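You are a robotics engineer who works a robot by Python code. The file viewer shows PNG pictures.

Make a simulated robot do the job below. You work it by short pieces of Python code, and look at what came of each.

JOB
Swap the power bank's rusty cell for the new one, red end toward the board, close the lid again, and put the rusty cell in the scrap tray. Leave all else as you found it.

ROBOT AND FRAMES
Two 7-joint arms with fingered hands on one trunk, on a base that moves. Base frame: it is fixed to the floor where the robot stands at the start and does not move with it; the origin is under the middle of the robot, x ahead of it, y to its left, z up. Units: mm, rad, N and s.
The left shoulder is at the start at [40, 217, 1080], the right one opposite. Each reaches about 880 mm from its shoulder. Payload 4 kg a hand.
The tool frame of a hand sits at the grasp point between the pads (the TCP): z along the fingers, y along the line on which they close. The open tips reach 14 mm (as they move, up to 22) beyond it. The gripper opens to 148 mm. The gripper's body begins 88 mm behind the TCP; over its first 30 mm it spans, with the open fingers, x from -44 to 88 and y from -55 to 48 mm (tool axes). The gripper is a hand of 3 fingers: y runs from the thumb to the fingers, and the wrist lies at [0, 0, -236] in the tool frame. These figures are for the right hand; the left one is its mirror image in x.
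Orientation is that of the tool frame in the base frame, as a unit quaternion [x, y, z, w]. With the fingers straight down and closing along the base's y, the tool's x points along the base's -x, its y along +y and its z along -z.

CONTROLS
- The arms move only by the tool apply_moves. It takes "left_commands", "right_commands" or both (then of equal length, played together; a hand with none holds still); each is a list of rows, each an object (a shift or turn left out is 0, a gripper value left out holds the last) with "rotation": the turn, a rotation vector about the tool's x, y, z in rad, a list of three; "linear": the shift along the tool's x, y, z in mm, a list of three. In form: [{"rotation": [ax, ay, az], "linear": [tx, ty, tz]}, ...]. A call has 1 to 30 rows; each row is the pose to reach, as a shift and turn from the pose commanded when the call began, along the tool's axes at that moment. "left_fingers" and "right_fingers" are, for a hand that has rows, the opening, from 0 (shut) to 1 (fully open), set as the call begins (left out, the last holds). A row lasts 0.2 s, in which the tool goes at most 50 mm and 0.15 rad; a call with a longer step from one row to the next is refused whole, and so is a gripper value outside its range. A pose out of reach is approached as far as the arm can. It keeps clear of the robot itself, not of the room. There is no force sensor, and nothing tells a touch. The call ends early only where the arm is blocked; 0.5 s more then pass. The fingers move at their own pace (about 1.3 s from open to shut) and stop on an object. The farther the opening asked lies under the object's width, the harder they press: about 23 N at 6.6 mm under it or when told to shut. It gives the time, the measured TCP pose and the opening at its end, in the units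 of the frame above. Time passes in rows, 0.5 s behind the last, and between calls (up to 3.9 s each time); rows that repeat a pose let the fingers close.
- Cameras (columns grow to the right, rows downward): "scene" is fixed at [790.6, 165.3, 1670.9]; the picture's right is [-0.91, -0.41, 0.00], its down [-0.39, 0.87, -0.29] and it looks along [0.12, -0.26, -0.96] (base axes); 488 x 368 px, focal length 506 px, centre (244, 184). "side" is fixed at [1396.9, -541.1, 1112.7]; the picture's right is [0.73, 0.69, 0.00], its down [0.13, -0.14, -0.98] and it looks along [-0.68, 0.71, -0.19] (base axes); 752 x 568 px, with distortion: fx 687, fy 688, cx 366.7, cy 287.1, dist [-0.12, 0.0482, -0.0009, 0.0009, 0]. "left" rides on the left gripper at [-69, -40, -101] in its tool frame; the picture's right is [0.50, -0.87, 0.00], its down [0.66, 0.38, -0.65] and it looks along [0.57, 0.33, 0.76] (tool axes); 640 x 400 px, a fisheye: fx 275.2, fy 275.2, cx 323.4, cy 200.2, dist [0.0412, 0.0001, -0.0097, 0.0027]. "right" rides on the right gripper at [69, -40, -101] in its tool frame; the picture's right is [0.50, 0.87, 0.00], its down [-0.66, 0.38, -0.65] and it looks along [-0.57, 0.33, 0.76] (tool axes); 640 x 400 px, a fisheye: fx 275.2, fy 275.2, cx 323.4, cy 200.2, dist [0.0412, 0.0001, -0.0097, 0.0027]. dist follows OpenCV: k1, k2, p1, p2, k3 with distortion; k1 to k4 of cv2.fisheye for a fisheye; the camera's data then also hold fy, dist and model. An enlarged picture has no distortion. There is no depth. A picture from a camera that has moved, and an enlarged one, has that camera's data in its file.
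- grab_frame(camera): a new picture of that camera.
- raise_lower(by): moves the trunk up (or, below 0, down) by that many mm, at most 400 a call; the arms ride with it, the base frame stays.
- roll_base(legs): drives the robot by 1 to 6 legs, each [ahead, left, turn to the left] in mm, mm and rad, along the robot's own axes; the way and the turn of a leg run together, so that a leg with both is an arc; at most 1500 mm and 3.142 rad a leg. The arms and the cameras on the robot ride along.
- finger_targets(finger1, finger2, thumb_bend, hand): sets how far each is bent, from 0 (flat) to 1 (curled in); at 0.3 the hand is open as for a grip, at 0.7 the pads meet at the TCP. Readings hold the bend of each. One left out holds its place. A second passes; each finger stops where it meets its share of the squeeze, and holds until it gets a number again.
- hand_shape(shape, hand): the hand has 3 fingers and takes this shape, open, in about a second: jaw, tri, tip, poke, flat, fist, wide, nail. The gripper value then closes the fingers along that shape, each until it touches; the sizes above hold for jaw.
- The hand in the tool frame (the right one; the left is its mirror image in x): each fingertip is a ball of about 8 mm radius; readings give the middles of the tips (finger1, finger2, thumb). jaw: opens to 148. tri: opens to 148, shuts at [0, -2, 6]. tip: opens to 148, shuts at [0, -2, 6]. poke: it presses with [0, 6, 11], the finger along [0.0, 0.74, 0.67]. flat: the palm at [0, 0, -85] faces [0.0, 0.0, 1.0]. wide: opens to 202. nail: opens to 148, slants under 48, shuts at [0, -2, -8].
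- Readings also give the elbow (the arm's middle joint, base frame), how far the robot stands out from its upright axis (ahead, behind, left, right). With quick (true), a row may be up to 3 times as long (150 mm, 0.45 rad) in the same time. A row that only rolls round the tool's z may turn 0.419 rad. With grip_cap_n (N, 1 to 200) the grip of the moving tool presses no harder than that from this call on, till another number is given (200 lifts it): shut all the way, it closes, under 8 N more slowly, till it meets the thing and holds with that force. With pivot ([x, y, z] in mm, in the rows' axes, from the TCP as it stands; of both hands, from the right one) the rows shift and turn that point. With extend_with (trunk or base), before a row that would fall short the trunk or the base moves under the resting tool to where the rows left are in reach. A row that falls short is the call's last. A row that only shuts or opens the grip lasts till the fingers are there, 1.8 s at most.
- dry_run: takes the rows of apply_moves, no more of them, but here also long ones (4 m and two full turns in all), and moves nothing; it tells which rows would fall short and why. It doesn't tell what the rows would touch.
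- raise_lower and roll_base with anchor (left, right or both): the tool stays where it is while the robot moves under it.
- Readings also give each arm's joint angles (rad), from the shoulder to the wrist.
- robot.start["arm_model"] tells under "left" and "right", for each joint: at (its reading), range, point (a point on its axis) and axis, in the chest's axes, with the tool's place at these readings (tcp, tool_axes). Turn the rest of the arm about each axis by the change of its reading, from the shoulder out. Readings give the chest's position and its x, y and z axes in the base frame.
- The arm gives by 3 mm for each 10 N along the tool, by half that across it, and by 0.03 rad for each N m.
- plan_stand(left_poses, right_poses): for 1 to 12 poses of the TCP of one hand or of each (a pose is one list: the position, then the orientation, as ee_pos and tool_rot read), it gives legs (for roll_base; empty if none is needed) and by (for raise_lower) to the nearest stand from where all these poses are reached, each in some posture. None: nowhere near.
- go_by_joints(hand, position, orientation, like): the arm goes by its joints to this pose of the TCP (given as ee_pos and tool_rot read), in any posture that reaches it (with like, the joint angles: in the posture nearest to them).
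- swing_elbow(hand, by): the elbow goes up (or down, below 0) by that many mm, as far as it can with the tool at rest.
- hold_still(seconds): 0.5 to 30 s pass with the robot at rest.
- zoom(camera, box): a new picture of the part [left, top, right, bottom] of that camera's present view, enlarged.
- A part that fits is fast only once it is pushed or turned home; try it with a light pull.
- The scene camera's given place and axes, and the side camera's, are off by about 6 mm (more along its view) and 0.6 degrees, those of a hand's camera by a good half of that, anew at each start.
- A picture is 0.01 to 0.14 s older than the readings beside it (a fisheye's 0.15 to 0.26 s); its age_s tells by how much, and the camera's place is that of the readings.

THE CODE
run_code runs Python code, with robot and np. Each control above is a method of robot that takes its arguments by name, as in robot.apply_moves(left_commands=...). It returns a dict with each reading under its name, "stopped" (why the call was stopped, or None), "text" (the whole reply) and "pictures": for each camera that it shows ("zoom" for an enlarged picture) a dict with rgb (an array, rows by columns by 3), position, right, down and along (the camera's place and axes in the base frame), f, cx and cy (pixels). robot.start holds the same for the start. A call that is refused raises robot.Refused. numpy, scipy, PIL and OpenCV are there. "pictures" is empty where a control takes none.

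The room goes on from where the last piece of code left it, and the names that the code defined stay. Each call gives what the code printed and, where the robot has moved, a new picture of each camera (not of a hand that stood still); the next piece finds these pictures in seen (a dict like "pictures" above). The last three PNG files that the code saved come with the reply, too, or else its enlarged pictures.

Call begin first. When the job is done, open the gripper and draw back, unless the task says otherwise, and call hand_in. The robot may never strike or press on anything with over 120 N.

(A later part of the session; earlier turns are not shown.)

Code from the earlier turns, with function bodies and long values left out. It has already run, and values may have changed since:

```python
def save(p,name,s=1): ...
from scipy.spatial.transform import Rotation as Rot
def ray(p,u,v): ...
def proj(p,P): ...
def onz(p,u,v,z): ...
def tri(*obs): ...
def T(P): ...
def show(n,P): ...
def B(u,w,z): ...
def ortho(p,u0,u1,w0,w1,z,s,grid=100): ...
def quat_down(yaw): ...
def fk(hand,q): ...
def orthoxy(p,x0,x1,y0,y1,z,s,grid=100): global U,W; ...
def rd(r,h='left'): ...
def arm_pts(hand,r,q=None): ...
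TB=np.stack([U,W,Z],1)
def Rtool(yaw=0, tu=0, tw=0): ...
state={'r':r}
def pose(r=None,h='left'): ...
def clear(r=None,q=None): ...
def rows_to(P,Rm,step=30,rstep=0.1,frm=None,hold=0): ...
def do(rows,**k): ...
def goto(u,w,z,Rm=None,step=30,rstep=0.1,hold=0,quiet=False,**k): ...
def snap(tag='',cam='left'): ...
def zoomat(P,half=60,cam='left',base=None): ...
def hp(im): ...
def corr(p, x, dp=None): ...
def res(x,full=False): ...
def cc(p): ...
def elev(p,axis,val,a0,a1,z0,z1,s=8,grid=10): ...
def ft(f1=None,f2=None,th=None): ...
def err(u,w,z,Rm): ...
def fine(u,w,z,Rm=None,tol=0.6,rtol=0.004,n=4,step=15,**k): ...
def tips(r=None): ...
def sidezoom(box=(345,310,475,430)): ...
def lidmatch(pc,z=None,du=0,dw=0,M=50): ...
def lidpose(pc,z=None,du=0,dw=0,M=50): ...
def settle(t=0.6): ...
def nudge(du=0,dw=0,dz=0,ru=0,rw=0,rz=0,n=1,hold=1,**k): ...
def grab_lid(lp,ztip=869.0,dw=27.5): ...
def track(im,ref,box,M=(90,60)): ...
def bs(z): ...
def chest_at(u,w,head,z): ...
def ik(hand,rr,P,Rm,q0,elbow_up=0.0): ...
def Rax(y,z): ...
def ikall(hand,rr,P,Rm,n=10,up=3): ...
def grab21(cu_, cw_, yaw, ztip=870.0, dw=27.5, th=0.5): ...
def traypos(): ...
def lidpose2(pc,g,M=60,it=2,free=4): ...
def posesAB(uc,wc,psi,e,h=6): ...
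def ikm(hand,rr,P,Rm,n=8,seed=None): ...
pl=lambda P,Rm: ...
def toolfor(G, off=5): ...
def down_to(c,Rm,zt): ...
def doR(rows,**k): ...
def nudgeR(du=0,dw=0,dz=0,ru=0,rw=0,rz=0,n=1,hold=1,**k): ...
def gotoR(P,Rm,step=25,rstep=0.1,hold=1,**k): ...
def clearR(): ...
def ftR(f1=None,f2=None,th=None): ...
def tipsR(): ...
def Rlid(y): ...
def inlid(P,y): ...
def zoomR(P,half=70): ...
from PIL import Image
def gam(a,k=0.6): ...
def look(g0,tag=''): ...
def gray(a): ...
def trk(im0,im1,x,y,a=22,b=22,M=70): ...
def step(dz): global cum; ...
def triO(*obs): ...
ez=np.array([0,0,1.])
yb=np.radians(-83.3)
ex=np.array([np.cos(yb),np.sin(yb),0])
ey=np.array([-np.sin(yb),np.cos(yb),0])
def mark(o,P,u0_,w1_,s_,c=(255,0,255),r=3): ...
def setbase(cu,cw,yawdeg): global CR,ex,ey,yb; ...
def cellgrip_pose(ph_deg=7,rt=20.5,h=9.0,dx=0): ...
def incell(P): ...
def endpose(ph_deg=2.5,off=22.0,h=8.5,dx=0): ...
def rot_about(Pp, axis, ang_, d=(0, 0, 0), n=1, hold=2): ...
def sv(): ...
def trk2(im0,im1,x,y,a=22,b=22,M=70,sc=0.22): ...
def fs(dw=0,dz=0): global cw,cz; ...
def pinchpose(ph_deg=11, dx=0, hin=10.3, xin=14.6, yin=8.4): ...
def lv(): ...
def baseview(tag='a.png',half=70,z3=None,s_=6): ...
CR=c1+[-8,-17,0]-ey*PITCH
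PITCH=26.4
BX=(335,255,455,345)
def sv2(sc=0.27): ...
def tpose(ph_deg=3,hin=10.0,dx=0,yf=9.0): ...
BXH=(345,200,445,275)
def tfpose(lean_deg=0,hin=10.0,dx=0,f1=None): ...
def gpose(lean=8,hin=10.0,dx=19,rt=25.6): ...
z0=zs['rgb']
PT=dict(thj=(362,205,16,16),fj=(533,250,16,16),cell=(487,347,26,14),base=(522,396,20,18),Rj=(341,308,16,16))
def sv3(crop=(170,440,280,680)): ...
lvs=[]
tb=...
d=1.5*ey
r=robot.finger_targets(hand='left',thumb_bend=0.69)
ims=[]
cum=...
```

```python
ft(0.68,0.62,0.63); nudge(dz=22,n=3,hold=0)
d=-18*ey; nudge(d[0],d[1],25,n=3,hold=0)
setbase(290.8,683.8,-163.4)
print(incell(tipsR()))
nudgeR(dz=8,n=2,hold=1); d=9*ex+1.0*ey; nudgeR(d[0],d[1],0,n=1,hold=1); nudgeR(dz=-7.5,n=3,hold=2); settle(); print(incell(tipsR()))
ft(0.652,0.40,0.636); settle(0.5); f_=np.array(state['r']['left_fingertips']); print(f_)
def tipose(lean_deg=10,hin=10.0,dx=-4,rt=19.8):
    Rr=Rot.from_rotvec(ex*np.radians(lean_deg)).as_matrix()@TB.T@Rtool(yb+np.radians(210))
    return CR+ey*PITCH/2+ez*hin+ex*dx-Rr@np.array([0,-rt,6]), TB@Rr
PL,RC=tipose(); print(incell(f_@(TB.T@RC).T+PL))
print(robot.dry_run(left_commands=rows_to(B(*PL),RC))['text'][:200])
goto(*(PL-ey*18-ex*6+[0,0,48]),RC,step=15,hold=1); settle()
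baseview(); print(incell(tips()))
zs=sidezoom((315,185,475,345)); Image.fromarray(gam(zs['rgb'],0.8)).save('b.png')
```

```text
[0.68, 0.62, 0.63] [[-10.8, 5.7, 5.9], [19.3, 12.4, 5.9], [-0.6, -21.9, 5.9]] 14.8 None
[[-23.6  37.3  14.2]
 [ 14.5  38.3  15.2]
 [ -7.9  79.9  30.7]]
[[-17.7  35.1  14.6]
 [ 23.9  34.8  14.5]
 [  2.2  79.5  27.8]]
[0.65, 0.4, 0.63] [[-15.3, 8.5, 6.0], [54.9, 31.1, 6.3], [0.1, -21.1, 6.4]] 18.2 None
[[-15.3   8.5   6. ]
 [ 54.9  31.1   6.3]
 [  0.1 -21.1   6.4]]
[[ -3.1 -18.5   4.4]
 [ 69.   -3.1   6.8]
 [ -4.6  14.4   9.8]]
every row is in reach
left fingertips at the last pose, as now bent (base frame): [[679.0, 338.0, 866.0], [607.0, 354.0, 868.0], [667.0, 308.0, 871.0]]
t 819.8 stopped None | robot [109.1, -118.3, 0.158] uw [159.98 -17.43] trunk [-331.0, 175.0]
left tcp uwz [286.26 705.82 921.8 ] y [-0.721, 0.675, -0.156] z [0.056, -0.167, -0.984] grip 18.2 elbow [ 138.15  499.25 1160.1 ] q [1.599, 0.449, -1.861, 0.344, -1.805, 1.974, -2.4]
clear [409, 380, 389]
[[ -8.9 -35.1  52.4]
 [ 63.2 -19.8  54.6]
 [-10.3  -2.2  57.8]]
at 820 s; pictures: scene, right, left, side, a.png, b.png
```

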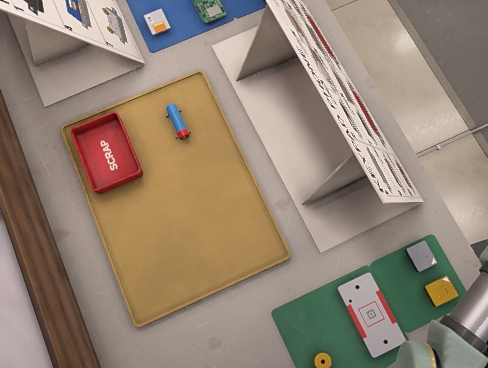

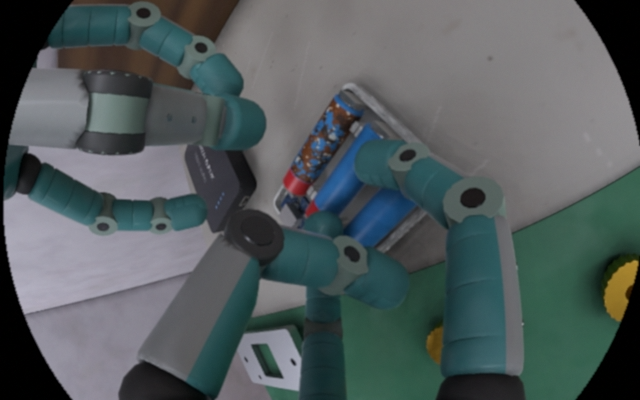

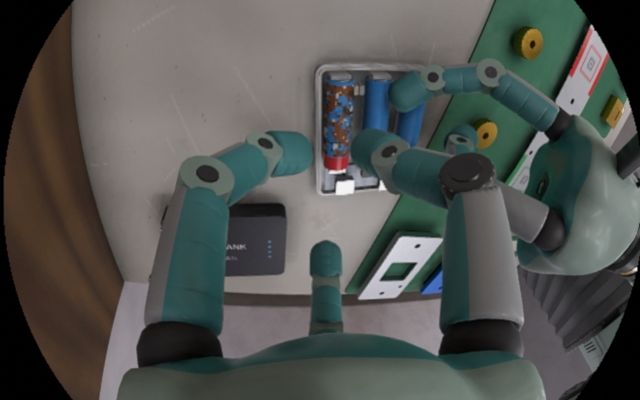

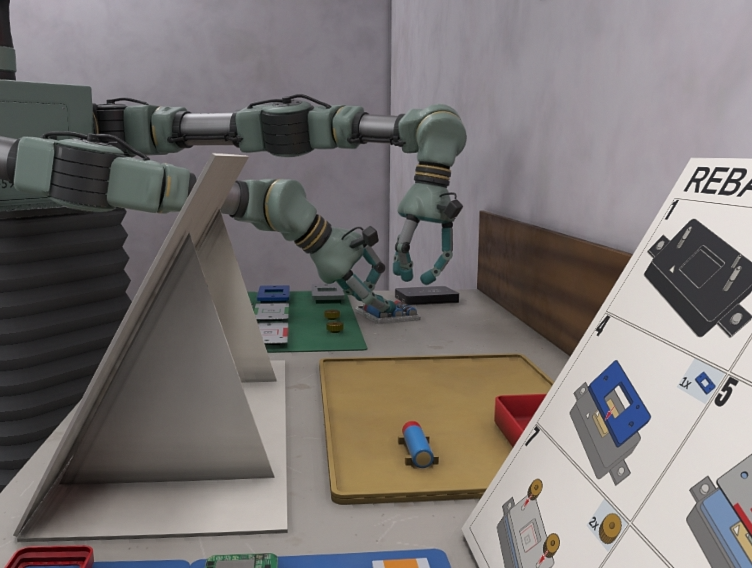

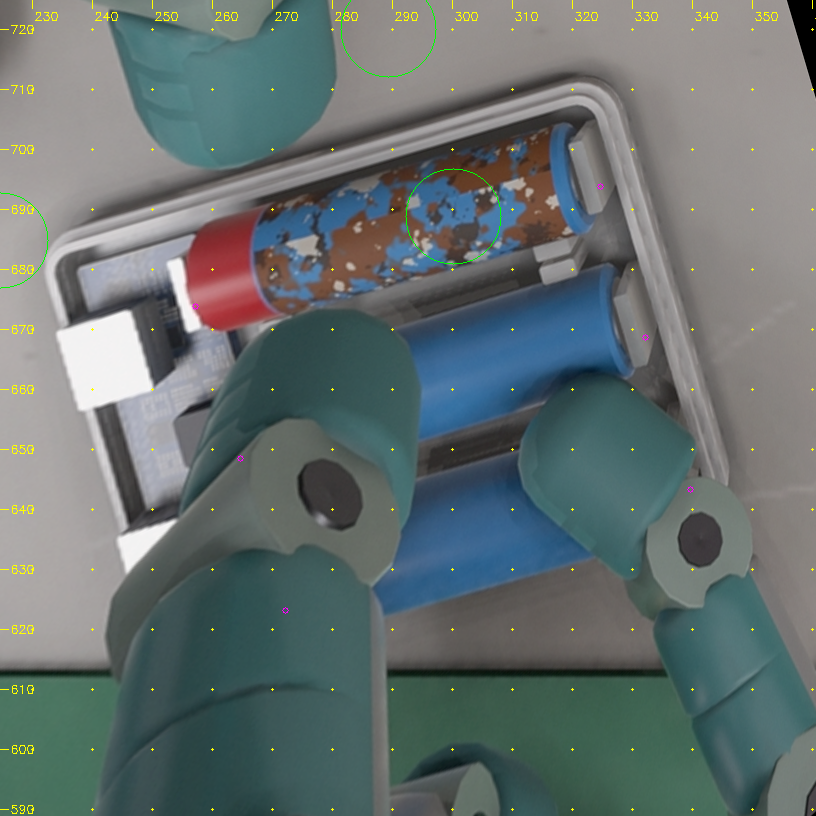

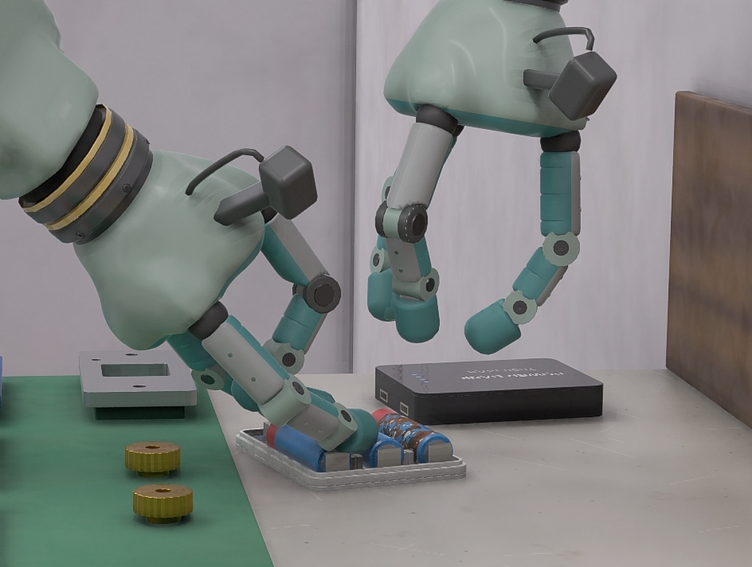

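```python
setbase(289.0,685.4,-164.3)
ft(None,0.32,None)
PL,RC=tipose(dx=-3)
goto(*(PL+[0,0,20]),RC,step=12,hold=1,quiet=True)
goto(*(PL+[0,0,8]),RC,step=6,hold=2); settle()
print(incell(tips())); baseview()
zs=sidezoom(BX); z0=zs['rgb']; h0=sidezoom(BXH)['rgb']; Image.fromarray(gam(h0,0.8)).save('c.png'); Image.fromarray(gam(z0,0.8)).save('b.png')
```

```text
[0.65, 0.32, 0.63] [[-15.3, 8.5, 6.0], [67.8, 39.0, 6.2], [0.1, -21.1, 6.4]] 18.2 None
t 825.2 stopped None | robot [109.1, -118.2, 0.158] uw [159.92 -17.35] trunk [-331.0, 175.0]
left tcp uwz [282.41 687.87 881.3 ] y [-0.712, 0.686, -0.15] z [0.048, -0.166, -0.985] grip 18.1 elbow [  98.36  512.31 1148.6 ] q [1.553, 0.565, -1.806, 0.635, -1.794, 1.819, -2.18]
clear [449, 386, 385]
[[ -3.3 -17.7  11.7]
 [ 83.9  -2.8  14.1]
 [ -4.7  15.1  17.1]]
at 826 s; pictures: scene, left, side, a.png, c.png, b.png
```

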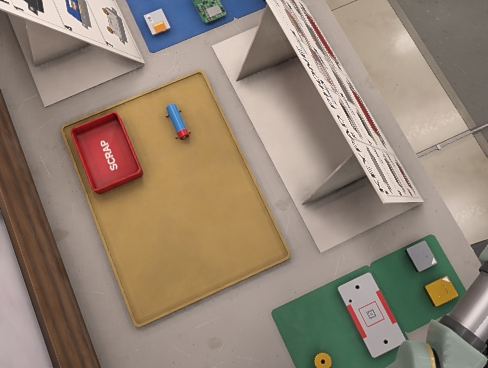

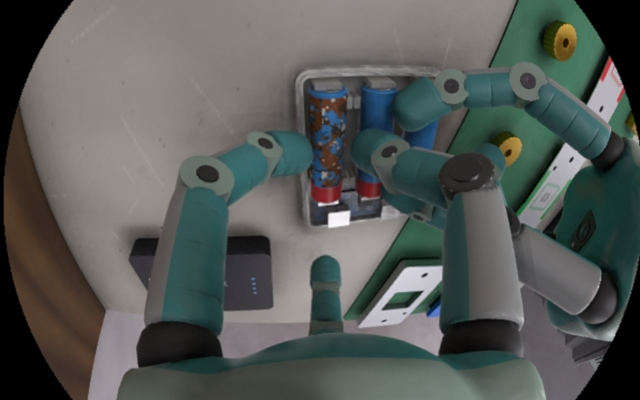

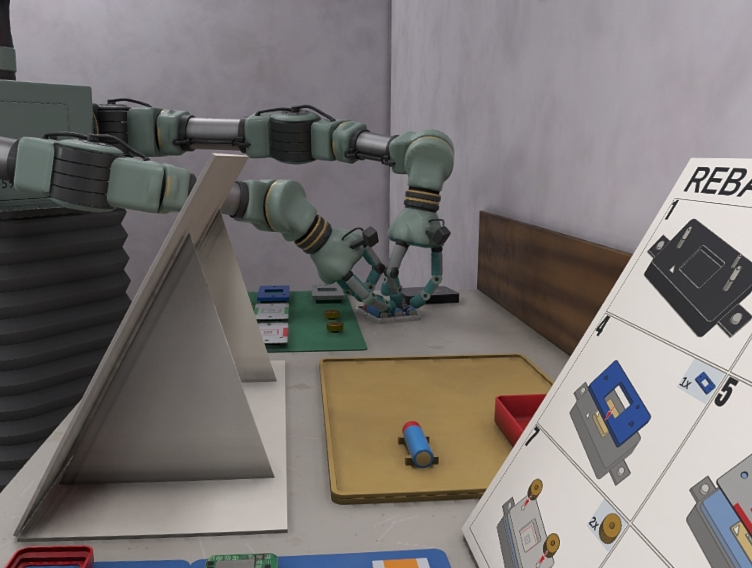

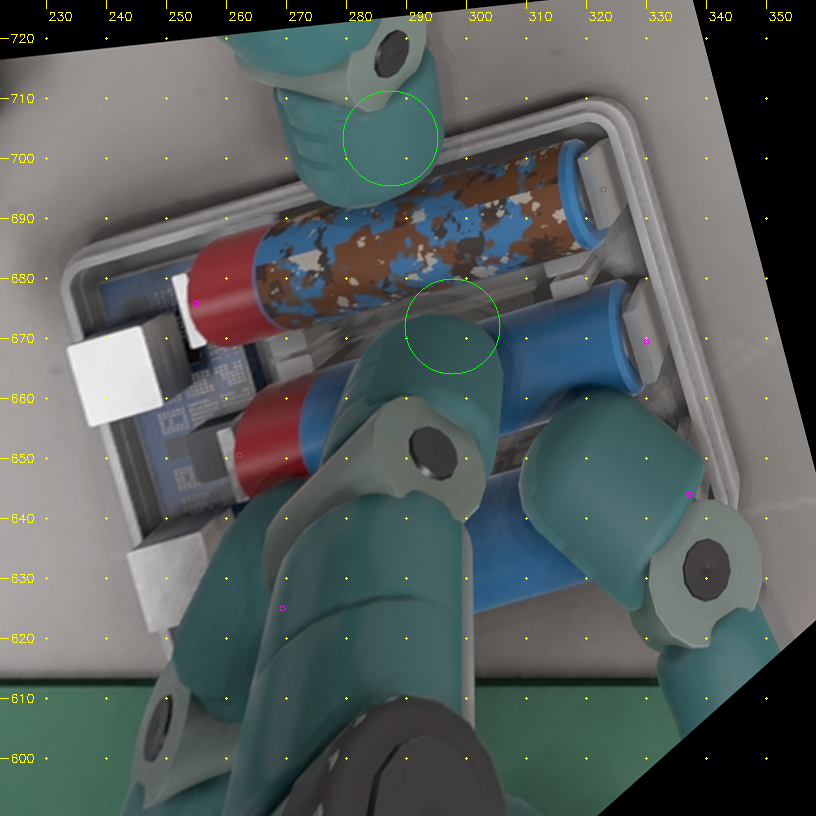

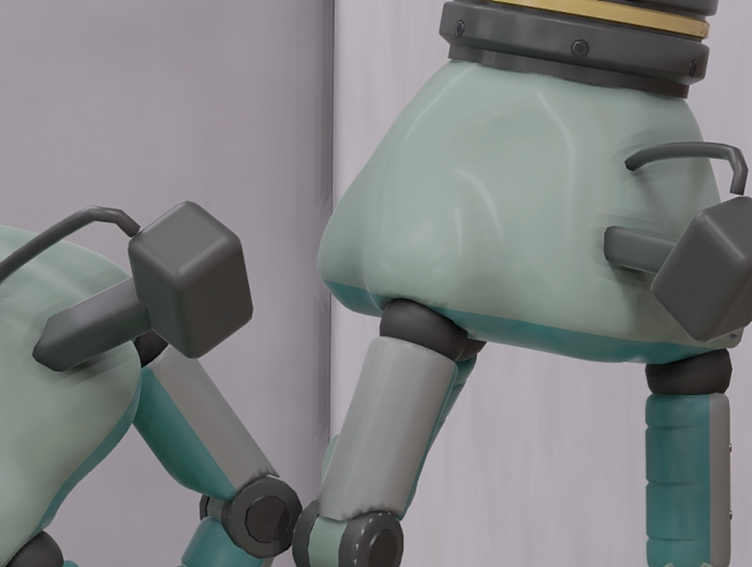

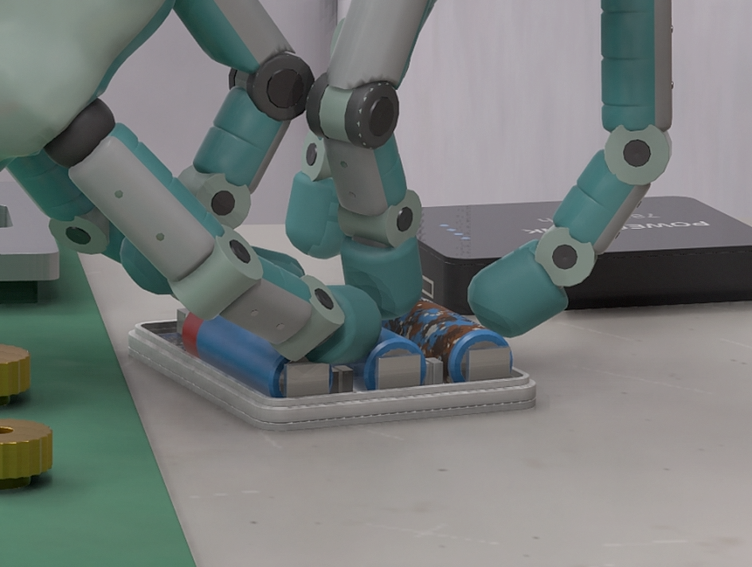

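```python
PT=dict(thj=(403,218,14,14),fj=(564,256,16,16),cell=(480,347,26,14),base=(517,396,20,18),Rj=(323,297,16,16))
def sv3(crop=(170,440,280,680)):
    zs=sidezoom(BX); h=sidezoom(BXH)['rgb']
    print('  hand',trk2(h0,h,660,260,60,50,sc=0.21,M=70)[:2],{k:trk2(z0,zs['rgb'],*v,sc=0.27,M=50)[:2] for k,v in PT.items()}); print('  ',state['r']['left_bend'],state['r']['left_fingertips'][::2],incell(tips())[::2].tolist())
    ims.append(gam(zs['rgb'],0.8)[crop[0]:crop[1],crop[2]:crop[3]])
ims=[]; d=-1.4*ey
nudge(d[0],d[1],-7.5,n=2,hold=2); cum=-7.5; sv3()
my=-T(pose()[1][:,1]); my[2]=0; my/=np.linalg.norm(my); tb=0.636; lvs=[lv()]
def draw(n,dz=0):
    global tb,cum
    for i in range(n):
        d=2*my; nudge(d[0],d[1],dz,n=1,hold=0); tb+=0.0115; cum+=dz
        r=robot.finger_targets(hand='left',thumb_bend=tb); state['r']=r; print(round(tb,3),cum); sv3()
draw(3); lvs.append(lv())
Image.fromarray(np.vstack([np.hstack(ims[:2]),np.hstack(ims[2:4])])).save('b.png'); Image.fromarray(np.hstack(lvs)).save('a.png')
```

```text
hand (1.71, -5.16) {'thj': (2.14, -5.84), 'fj': (1.75, -5.0), 'cell': (-0.21, -0.08), 'base': (0.03, -0.03), 'Rj': (-0.31, -0.4)}
   [0.65, 0.32, 0.64] [[-15.3, 8.5, 6.0], [0.1, -21.1, 6.4]] [[-0.8, -19.9, 6.2], [-2.2, 13.0, 11.6]]
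0.647 -7.5
  hand (0.36, -4.22) {'thj': (0.95, -5.4), 'fj': (0.5, -4.36), 'cell': (-1.21, -0.24), 'base': (-1.0, -0.31), 'Rj': (-1.3, -0.15)}
   [0.65, 0.32, 0.64] [[-15.3, 8.5, 6.0], [0.4, -19.8, 7.5]] [[-3.0, -18.1, 7.0], [-3.5, 14.1, 11.2]]
0.659 -7.5
  hand (-0.88, -5.88) {'thj': (1.82, -6.81), 'fj': (1.02, -6.64), 'cell': (-0.64, 0.01), 'base': (-0.33, -0.02), 'Rj': (-1.08, -0.07)}
   [0.64, 0.32, 0.66] [[-17.0, 8.8, 7.3], [0.1, -15.1, 5.9]] [[-7.9, -16.8, 5.1], [-5.1, 11.8, 11.6]]
0.67 -7.5
  hand (-1.84, -6.68) {'thj': (-0.3, -6.47), 'fj': (-3.47, -6.95), 'cell': (-3.32, 0.55), 'base': (-3.37, 0.54), 'Rj': (-3.23, 0.53)}
   [0.66, 0.32, 0.63] [[-13.3, 6.6, 6.0], [0.3, -17.2, 4.3]] [[-4.4, -12.2, 5.5], [-4.4, 14.5, 11.8]]
at 834 s; pictures: scene, right, left, side, b.png, a.png
```

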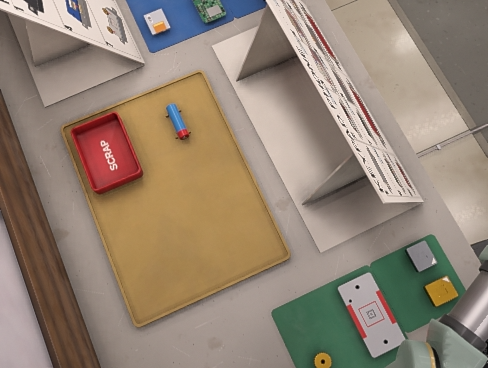

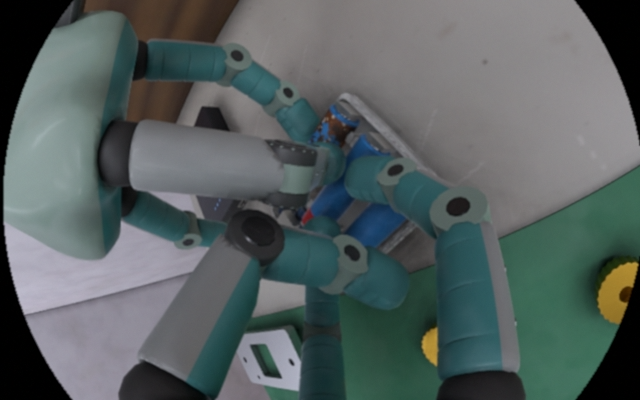

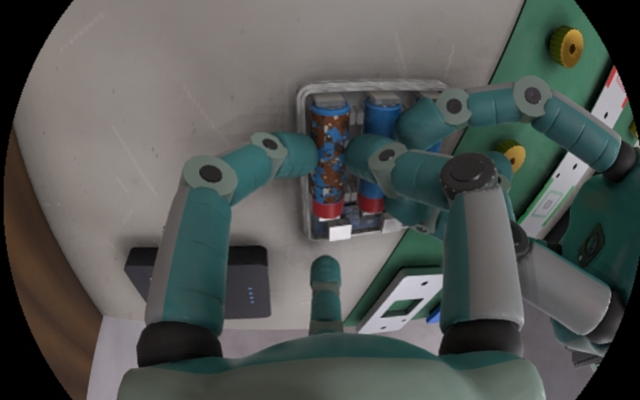

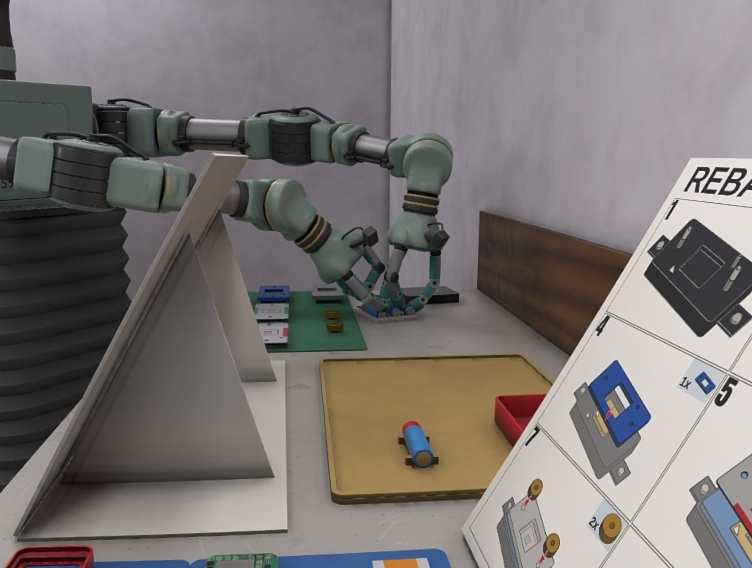

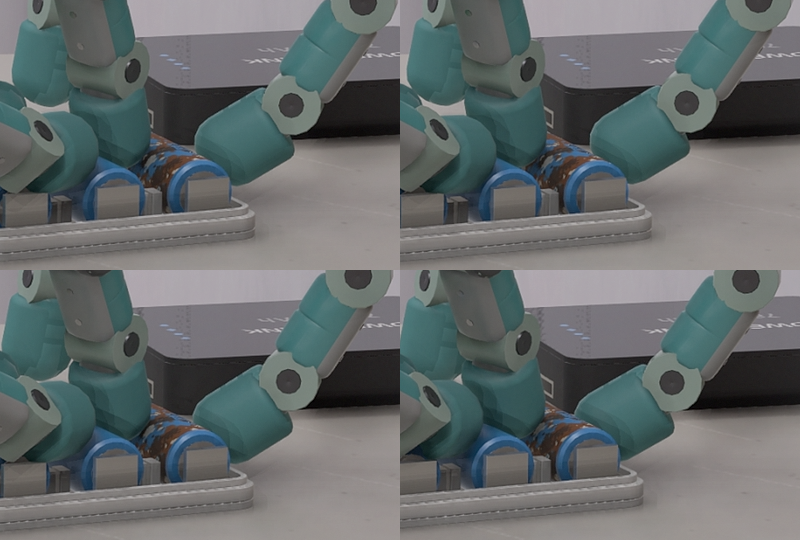

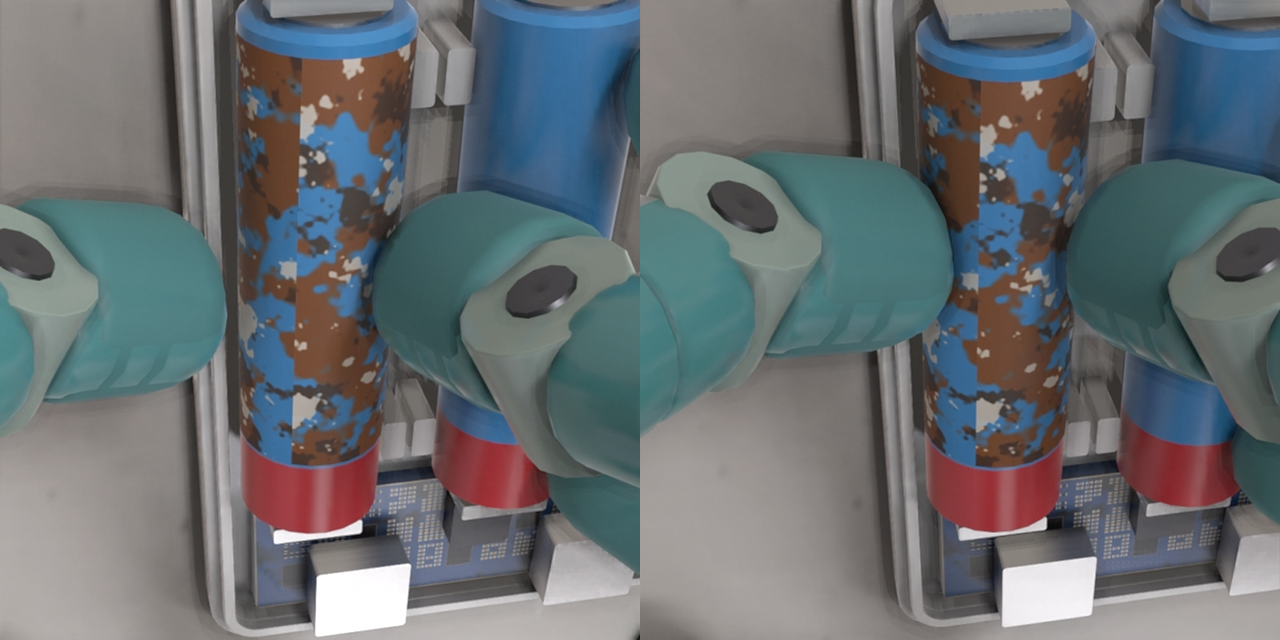

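```python
ims=[]; lvs=[]
draw(3); settle(0.5); sv3(); lvs.append(lv())
Image.fromarray(np.vstack([np.hstack(ims[:2]),np.hstack(ims[2:4])])).save('b.png'); Image.fromarray(np.hstack(lvs)).save('a.png')
```

```text
0.682 -7.5
  hand (-3.76, -4.81) {'thj': (2.53, -7.32), 'fj': (-1.12, -6.16), 'cell': (-2.39, 0.53), 'base': (-2.75, 0.62), 'Rj': (1.56, -2.4)}
   [0.63, 0.32, 0.7] [[-18.5, 8.6, 8.3], [-0.2, -8.4, 6.7]] [[-9.6, -12.8, 4.9], [-2.2, 10.4, 10.6]]
0.693 -7.5
  hand (-5.12, -7.01) {'thj': (-0.23, -7.86), 'fj': (-5.54, -6.67), 'cell': (-3.81, -1.35), 'base': (-3.14, -1.42), 'Rj': (-6.71, 1.84)}
   [0.67, 0.32, 0.67] [[-9.6, 14.8, 3.4], [1.4, -11.0, 4.3]] [[0.2, -12.6, 7.3], [-3.1, 14.9, 11.2]]
0.705 -7.5
  hand (-6.14, -5.45) {'thj': (0.5, -7.62), 'fj': (-4.07, -6.7), 'cell': (-2.83, -3.19), 'base': (-1.92, -3.49), 'Rj': (-6.17, 2.18)}
   [0.64, 0.32, 0.7] [[-15.3, 10.3, 5.6], [-0.9, -9.0, 6.2]] [[-6.9, -10.8, 7.3], [-3.9, 12.8, 10.8]]
  hand (-6.08, -5.59) {'thj': (1.0, -7.36), 'fj': (-2.42, -7.31), 'cell': (-2.95, -3.23), 'base': (-2.05, -3.51), 'Rj': (-6.25, 2.04)}
   [0.63, 0.32, 0.7] [[-19.9, 7.4, 6.1], [-0.3, -8.2, 5.3]] [[-12.6, -10.2, 5.7], [-3.3, 12.6, 10.4]]
at 842 s; pictures: scene, right, left, side, b.png, a.png
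```

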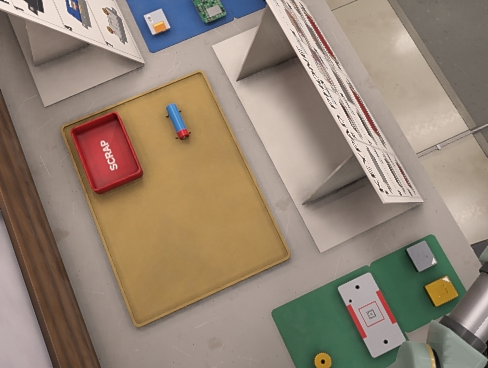

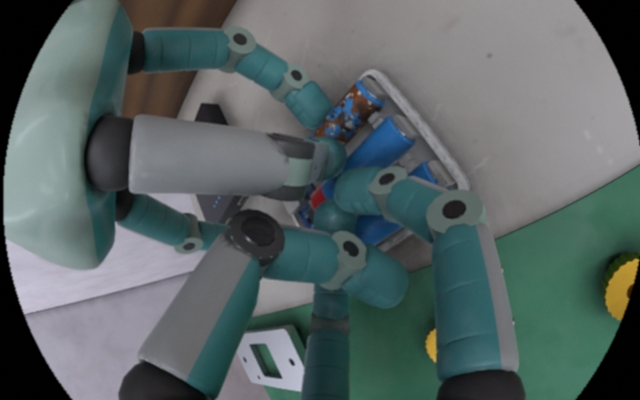

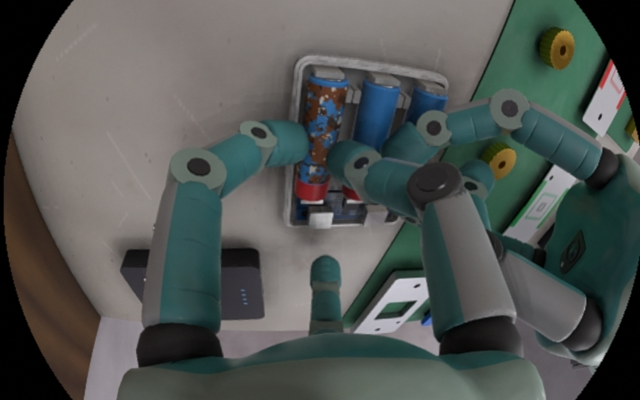

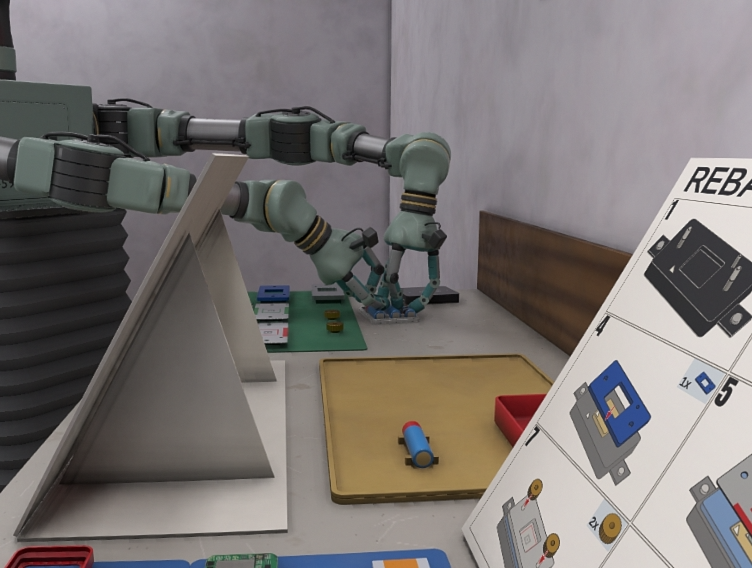

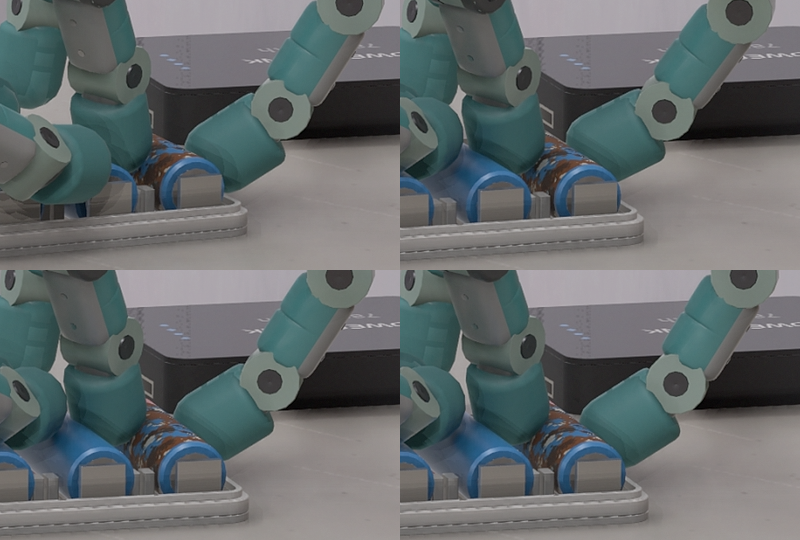

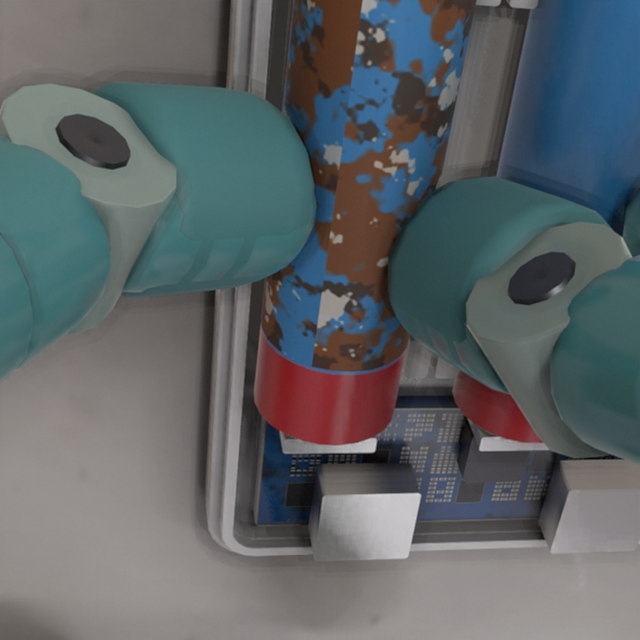

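```python
ft(0.62,0.32,0.665); nudge(dz=25,n=3,hold=0); d=-12*ey; nudge(d[0],d[1],15,n=2,hold=0)
nudgeR(dz=16,n=3,hold=1); settle()
baseview(); print(incell(tips()),incell(tipsR()))
zs=sidezoom(BX); Image.fromarray(gam(zs['rgb'],0.8)).save('b.png')
```

```text
[0.62, 0.32, 0.66] [[-22.3, 8.0, 6.7], [67.8, 39.0, 6.2], [0.2, -15.3, 5.0]] 16.5 None
[[-12.2 -24.4  43.7]
 [ 78.1  -5.8  46.9]
 [ -9.    8.9  49.1]] [[-10.3  42.1  25.4]
 [ 20.4  37.1  25.9]
 [ -1.   81.5  40.2]]
at 847 s; pictures: scene, right, left, side, a.png, b.png
```

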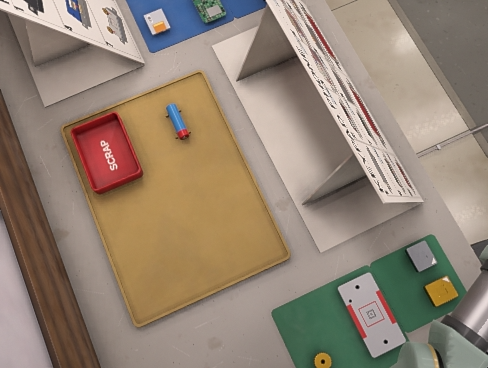

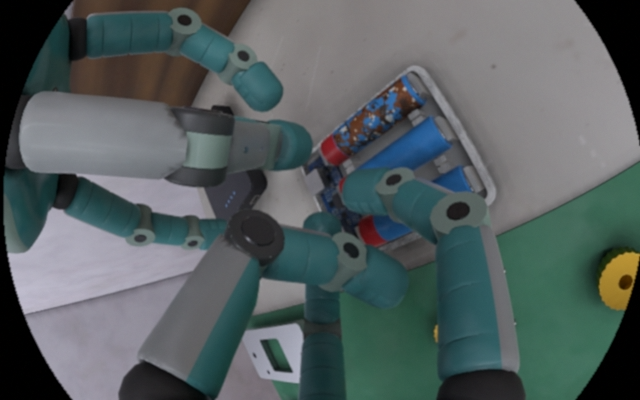

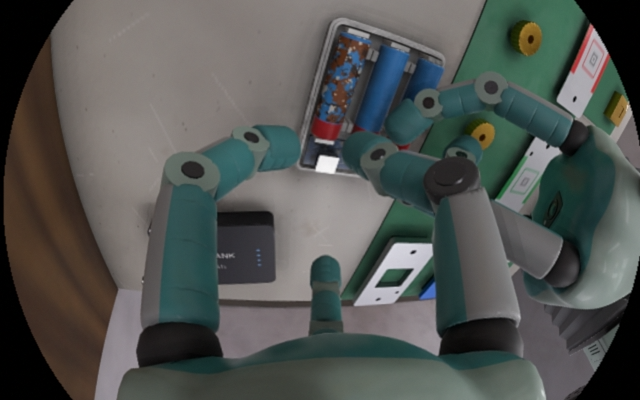

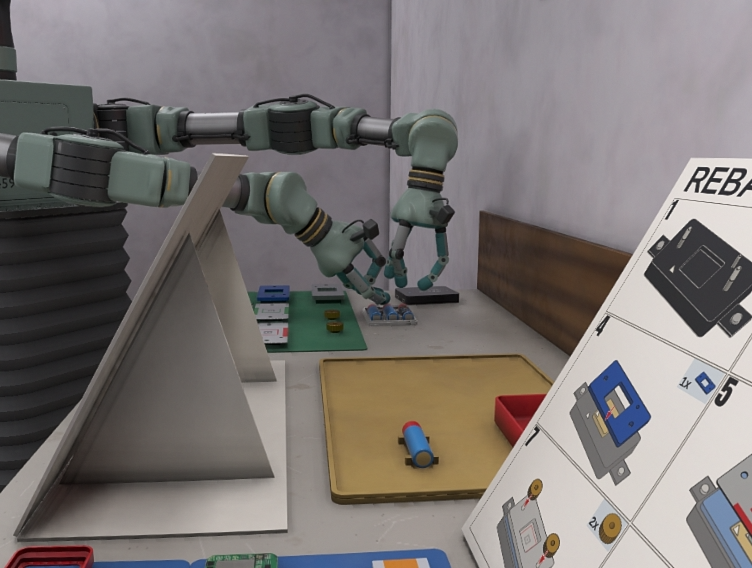

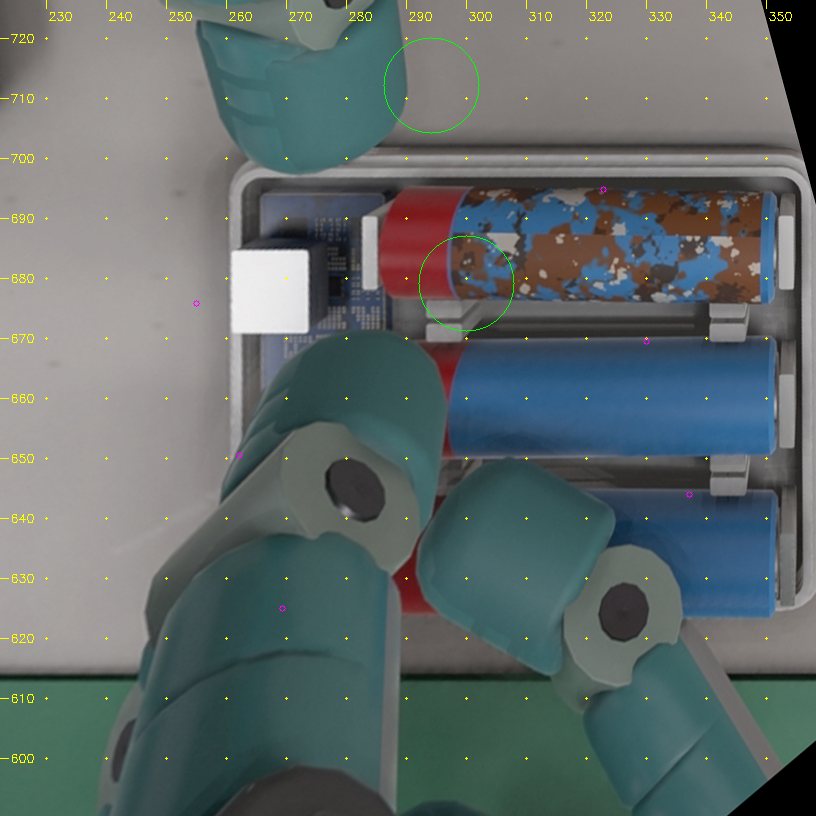

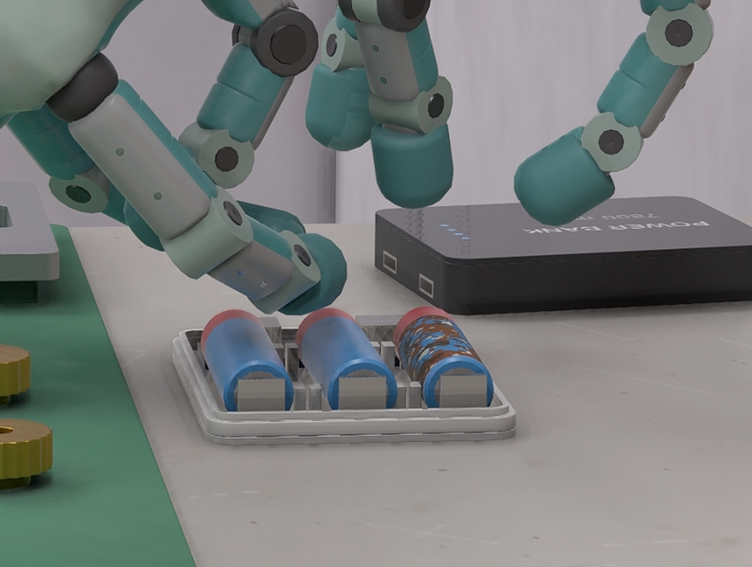

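```python
d=-10*ey; nudge(-25+d[0],d[1],25,n=3,hold=0)
setbase(318.5,684.4,-180)
ftR(0.59,0.59); ftR(0.612,0.612); settle(0.5); print(state['r']['right_fingertips'])
def rpose(h=14,dx=0,pitch=40,dy=0):
    pit=np.radians(pitch); zR=-ey*np.cos(pit)-ez*np.sin(pit); yR=ey*np.sin(pit)-ez*np.cos(pit)
    return CR+ey*(1.5*PITCH+dy)+ez*h+ex*dx-12.3*yR-6*zR, TB@np.stack([np.cross(yR,zR),yR,zR],1)
PR,RR=rpose()
gotoR(B(*(PR+[0,0,9])),RR,step=10,rstep=0.08,hold=2); settle(); print(incell(tipsR()))
e=T(pose(h='right')[0])-(PR+[0,0,9]); nudgeR(-e[0],-e[1],-11.5,n=3,hold=2); settle(); print(incell(tipsR()))
def rot_aboutR(Pp,axis,ang_,d=(0,0,0),n=1,hold=2):
    P,Rm=pose(h='right'); Pt=T(P); rows=[]
    for i in range(n):
        k=(i+1)/n; Rr=Rot.from_rotvec(np.array(axis,float)*ang_*k).as_matrix()
        dd=Rr@(Pt-Pp)+Pp-Pt+np.array(d,float)*k
        rows.append(dict(linear=(Rm.T@TB@dd).tolist(),rotation=(Rm.T@TB@(np.array(axis,float)*ang_*k)).tolist()))
    return doR(rows+[rows[-1]]*hold)
rot_aboutR(CR,ez,np.radians(12),d=(-33,0,0),n=10); settle()
setbase(285.5,684.4,-168); baseview(); print(incell(tipsR())); rd(state['r'],'right')
```

```text
R [0.59, 0.59, 1.0] [[24.3, 14.5, 5.4], [-24.2, 13.8, 5.2], [0.3, 29.0, -38.0]] None
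R [0.61, 0.61, 1.0] [[21.2, 13.6, 5.3], [-22.1, 11.9, 6.1], [0.3, 29.0, -38.0]] None
[[21.2, 13.6, 5.3], [-22.1, 11.9, 6.1], [0.3, 29.0, -38.0]]
t 851.9 stopped None | robot [109.1, -118.2, 0.158] uw [159.92 -17.35] trunk [-331.0, 175.0]
right tcp uwz [318.77 646.33 897.6 ] y [0.002, -0.639, -0.769] z [0.005, 0.769, -0.639] grip 36.6 elbow [ 437.25  226.97 1102.1 ] q [1.403, -0.372, -1.747, 0.894, 1.044, -0.857, -1.958]
clearR [218, 183, 236]
[[-21.3  42.7  22.9]
 [ 22.   40.9  23.4]
 [ -0.2  85.8  38.6]]
[[-19.8  40.5  14.9]
 [ 22.6  40.1  14.4]
 [  0.4  83.6  30.2]]
[[-15.8  41.   13.9]
 [ 23.7  40.5  13.3]
 [ -0.7  83.6  29.6]]
t 858.4 stopped None | robot [109.1, -118.2, 0.158] uw [159.92 -17.35] trunk [-331.0, 175.0]
right tcp uwz [293.79 650.02 887.8 ] y [0.133, -0.626, -0.769] z [-0.152, 0.753, -0.64] grip 32.2 elbow [ 437.63  224.25 1092.5 ] q [1.384, -0.379, -1.752, 0.826, 1.211, -0.675, -2.351]
at 858 s; pictures: scene, right, left, side, a.png
```

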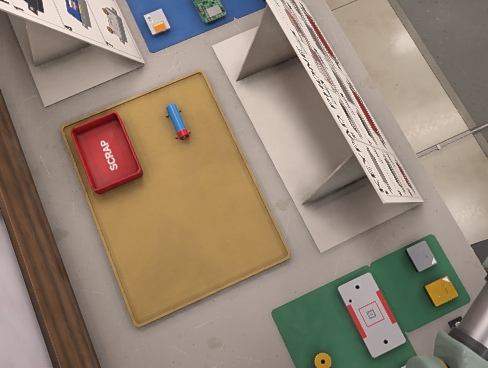

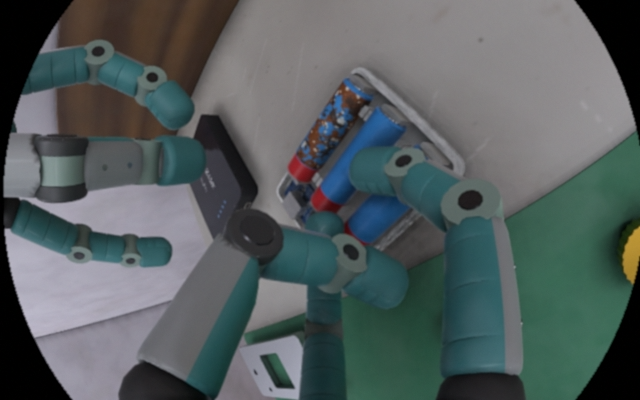

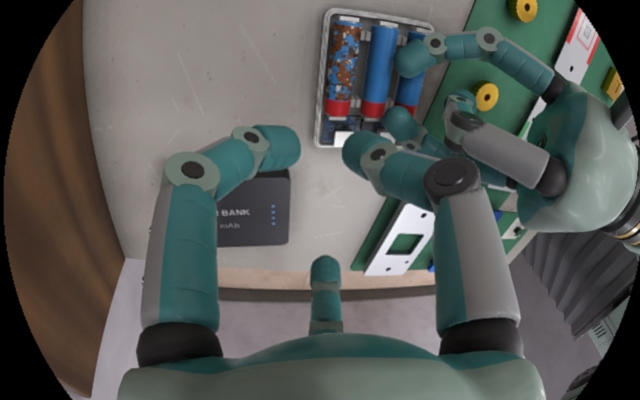

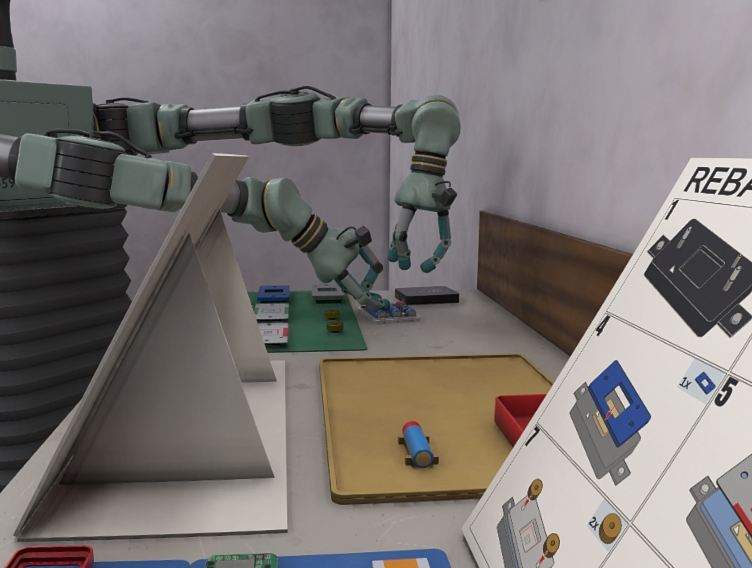

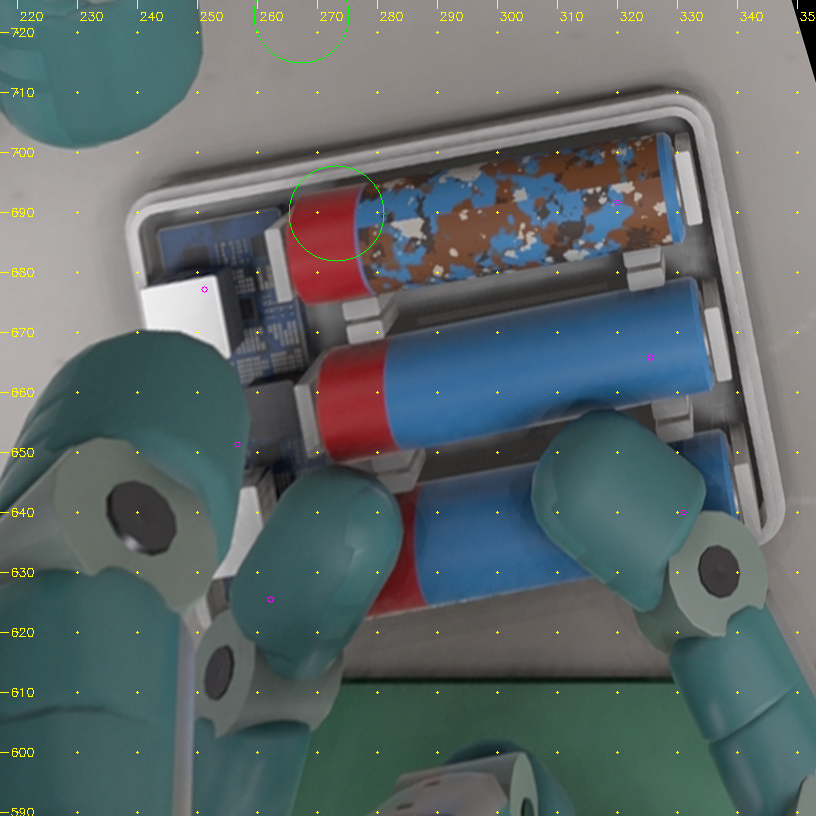

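```python
setbase(297.9,687.7,-169.5)
for h in ('left','right'):
    p=arm_pts(h,state['r'])[0]@TB; print(h,p.round(0).tolist(), np.linalg.norm(p[5]-p[1]))
print(state['r']['stands out'])
for lean in (10,13,16):
    PL,RC=tfpose(lean_deg=lean,f1=np.array([-14.6,8.4,6])); print(lean,PL,T(B(*PL)-236*RC[:,2]))
    print(robot.plan_stand(left_poses=[list(B(*PL))+list(Rot.from_matrix(RC).as_quat())])['text'][:200])
```

```text
left [[80.0, 102.0, 1161.0], [26.0, 147.0, 1161.0], [37.0, 255.0, 1170.0], [92.0, 507.0, 1183.0], [126.0, 594.0, 1184.0], [247.0, 739.0, 1170.0], [249.0, 730.0, 1116.0], [259.0, 700.0, 938.0]] 631.711285908214
right [[304.0, -86.0, 1158.0], [358.0, -131.0, 1158.0], [391.0, -28.0, 1139.0], [440.0, 220.0, 1092.0], [422.0, 310.0, 1074.0], [328.0, 470.0, 1038.0], [319.0, 512.0, 1002.0], [292.0, 648.0, 887.0]] 614.071417374349
[717.0, 276.0, 478.0, 297.0]
10 [305.8  691.4  874.38] [ 298.33  731.69 1106.79]
legs: [[75.0, 0.0, 0.0], [0.0, 0.0, -0.262]]
by: -100.0
13 [305.77 691.55 873.57] [ 296.1   743.75 1103.52]
legs: [[150.0, -75.0, 0.0], [0.0, 0.0, -0.262]]
by: -100.0
16 [305.75 691.66 872.75] [ 293.9   755.62 1099.61]
legs: [[150.0, -75.0, 0.0], [0.0, 0.0, -0.262]]
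by: -100.0
at 858 s; pictures: scene, side
```

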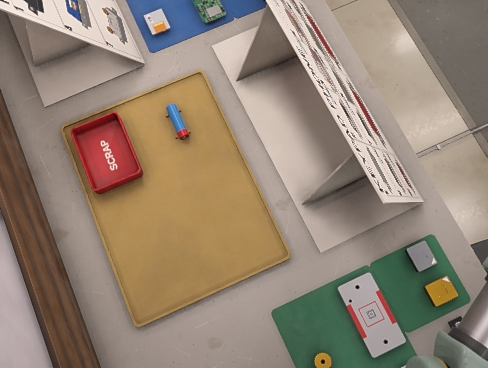

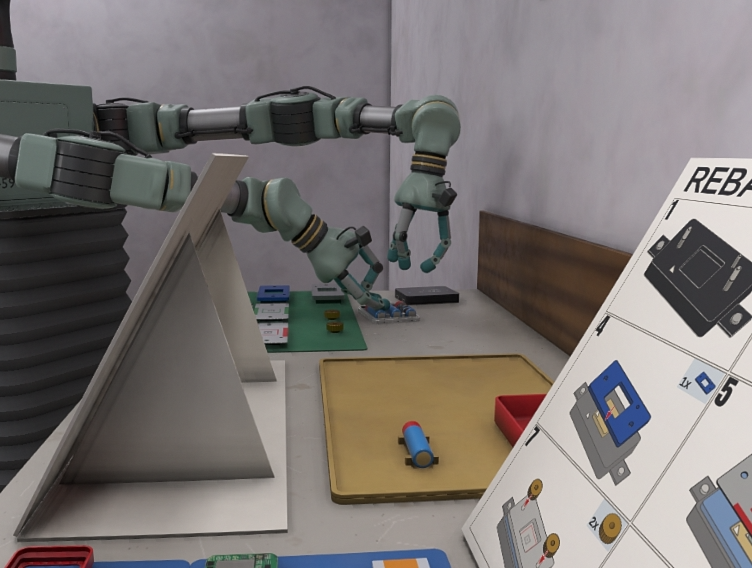

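```python
nudgeR(dz=45,n=4,hold=1)
r=robot.roll_base(legs=[[0,0,-0.105]]); state['r']=r; rd(r,None); print(clearR())
settle()
for h in ('left','right'):
    p=arm_pts(h,state['r'])[0]@TB; print(h,p[1].round(0).tolist())
ft(0.655,0.42,0.628)
Pm=CR-ey*16+ex*6+[0,0,95]
goto(*Pm,Rtool(np.radians(46)),step=20,rstep=0.12,hold=0,quiet=True)
goto(*Pm,Rtool(np.radians(130)),step=20,rstep=0.15,hold=1); settle()
baseview()
```

```text
t 861.4 stopped None | robot [111.2, -116.5, 0.053] uw [160.38 -14.69] trunk [-335.0, 171.0]
left tcp uwz [334.49 691.76 937.6 ] y [-0.635, 0.757, -0.153] z [0.033, -0.171, -0.985] grip 19.9 elbow [ 136.68  521.32 1189.5 ] q [1.676, 0.614, -1.857, 0.682, -1.815, 1.925, -2.232]
right tcp uwz [363.14 637.   929.2 ] y [0.066, -0.639, -0.766] z [-0.079, 0.762, -0.643] grip 36.7 elbow [ 480.45  192.2  1128.7 ] q [1.475, -0.326, -1.728, 0.955, 1.255, -0.742, -2.279]
[233, 147, 169]
left [41.0, 172.0, 1161.0]
right [343.0, -139.0, 1162.0]
[0.65, 0.42, 0.62] [[-15.1, 9.3, 6.0], [51.8, 29.7, 6.4], [-0.6, -22.5, 5.8]] 19.9 None
t 868.3 stopped None | robot [111.1, -116.2, 0.053] uw [160.11 -14.53] trunk [-335.0, 171.0]
left tcp uwz [288.96 701.81 955.  ] y [-0.765, -0.644, 0.0] z [0.0, 0.0, -1.0] grip 19.9 elbow [  58.57  535.86 1198.4 ] q [1.714, 0.822, -1.745, 1.08, -2.056, 1.88, -0.422]
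clear [496, 367, 360]
at 869 s; pictures: scene, right, left, side, a.png
```

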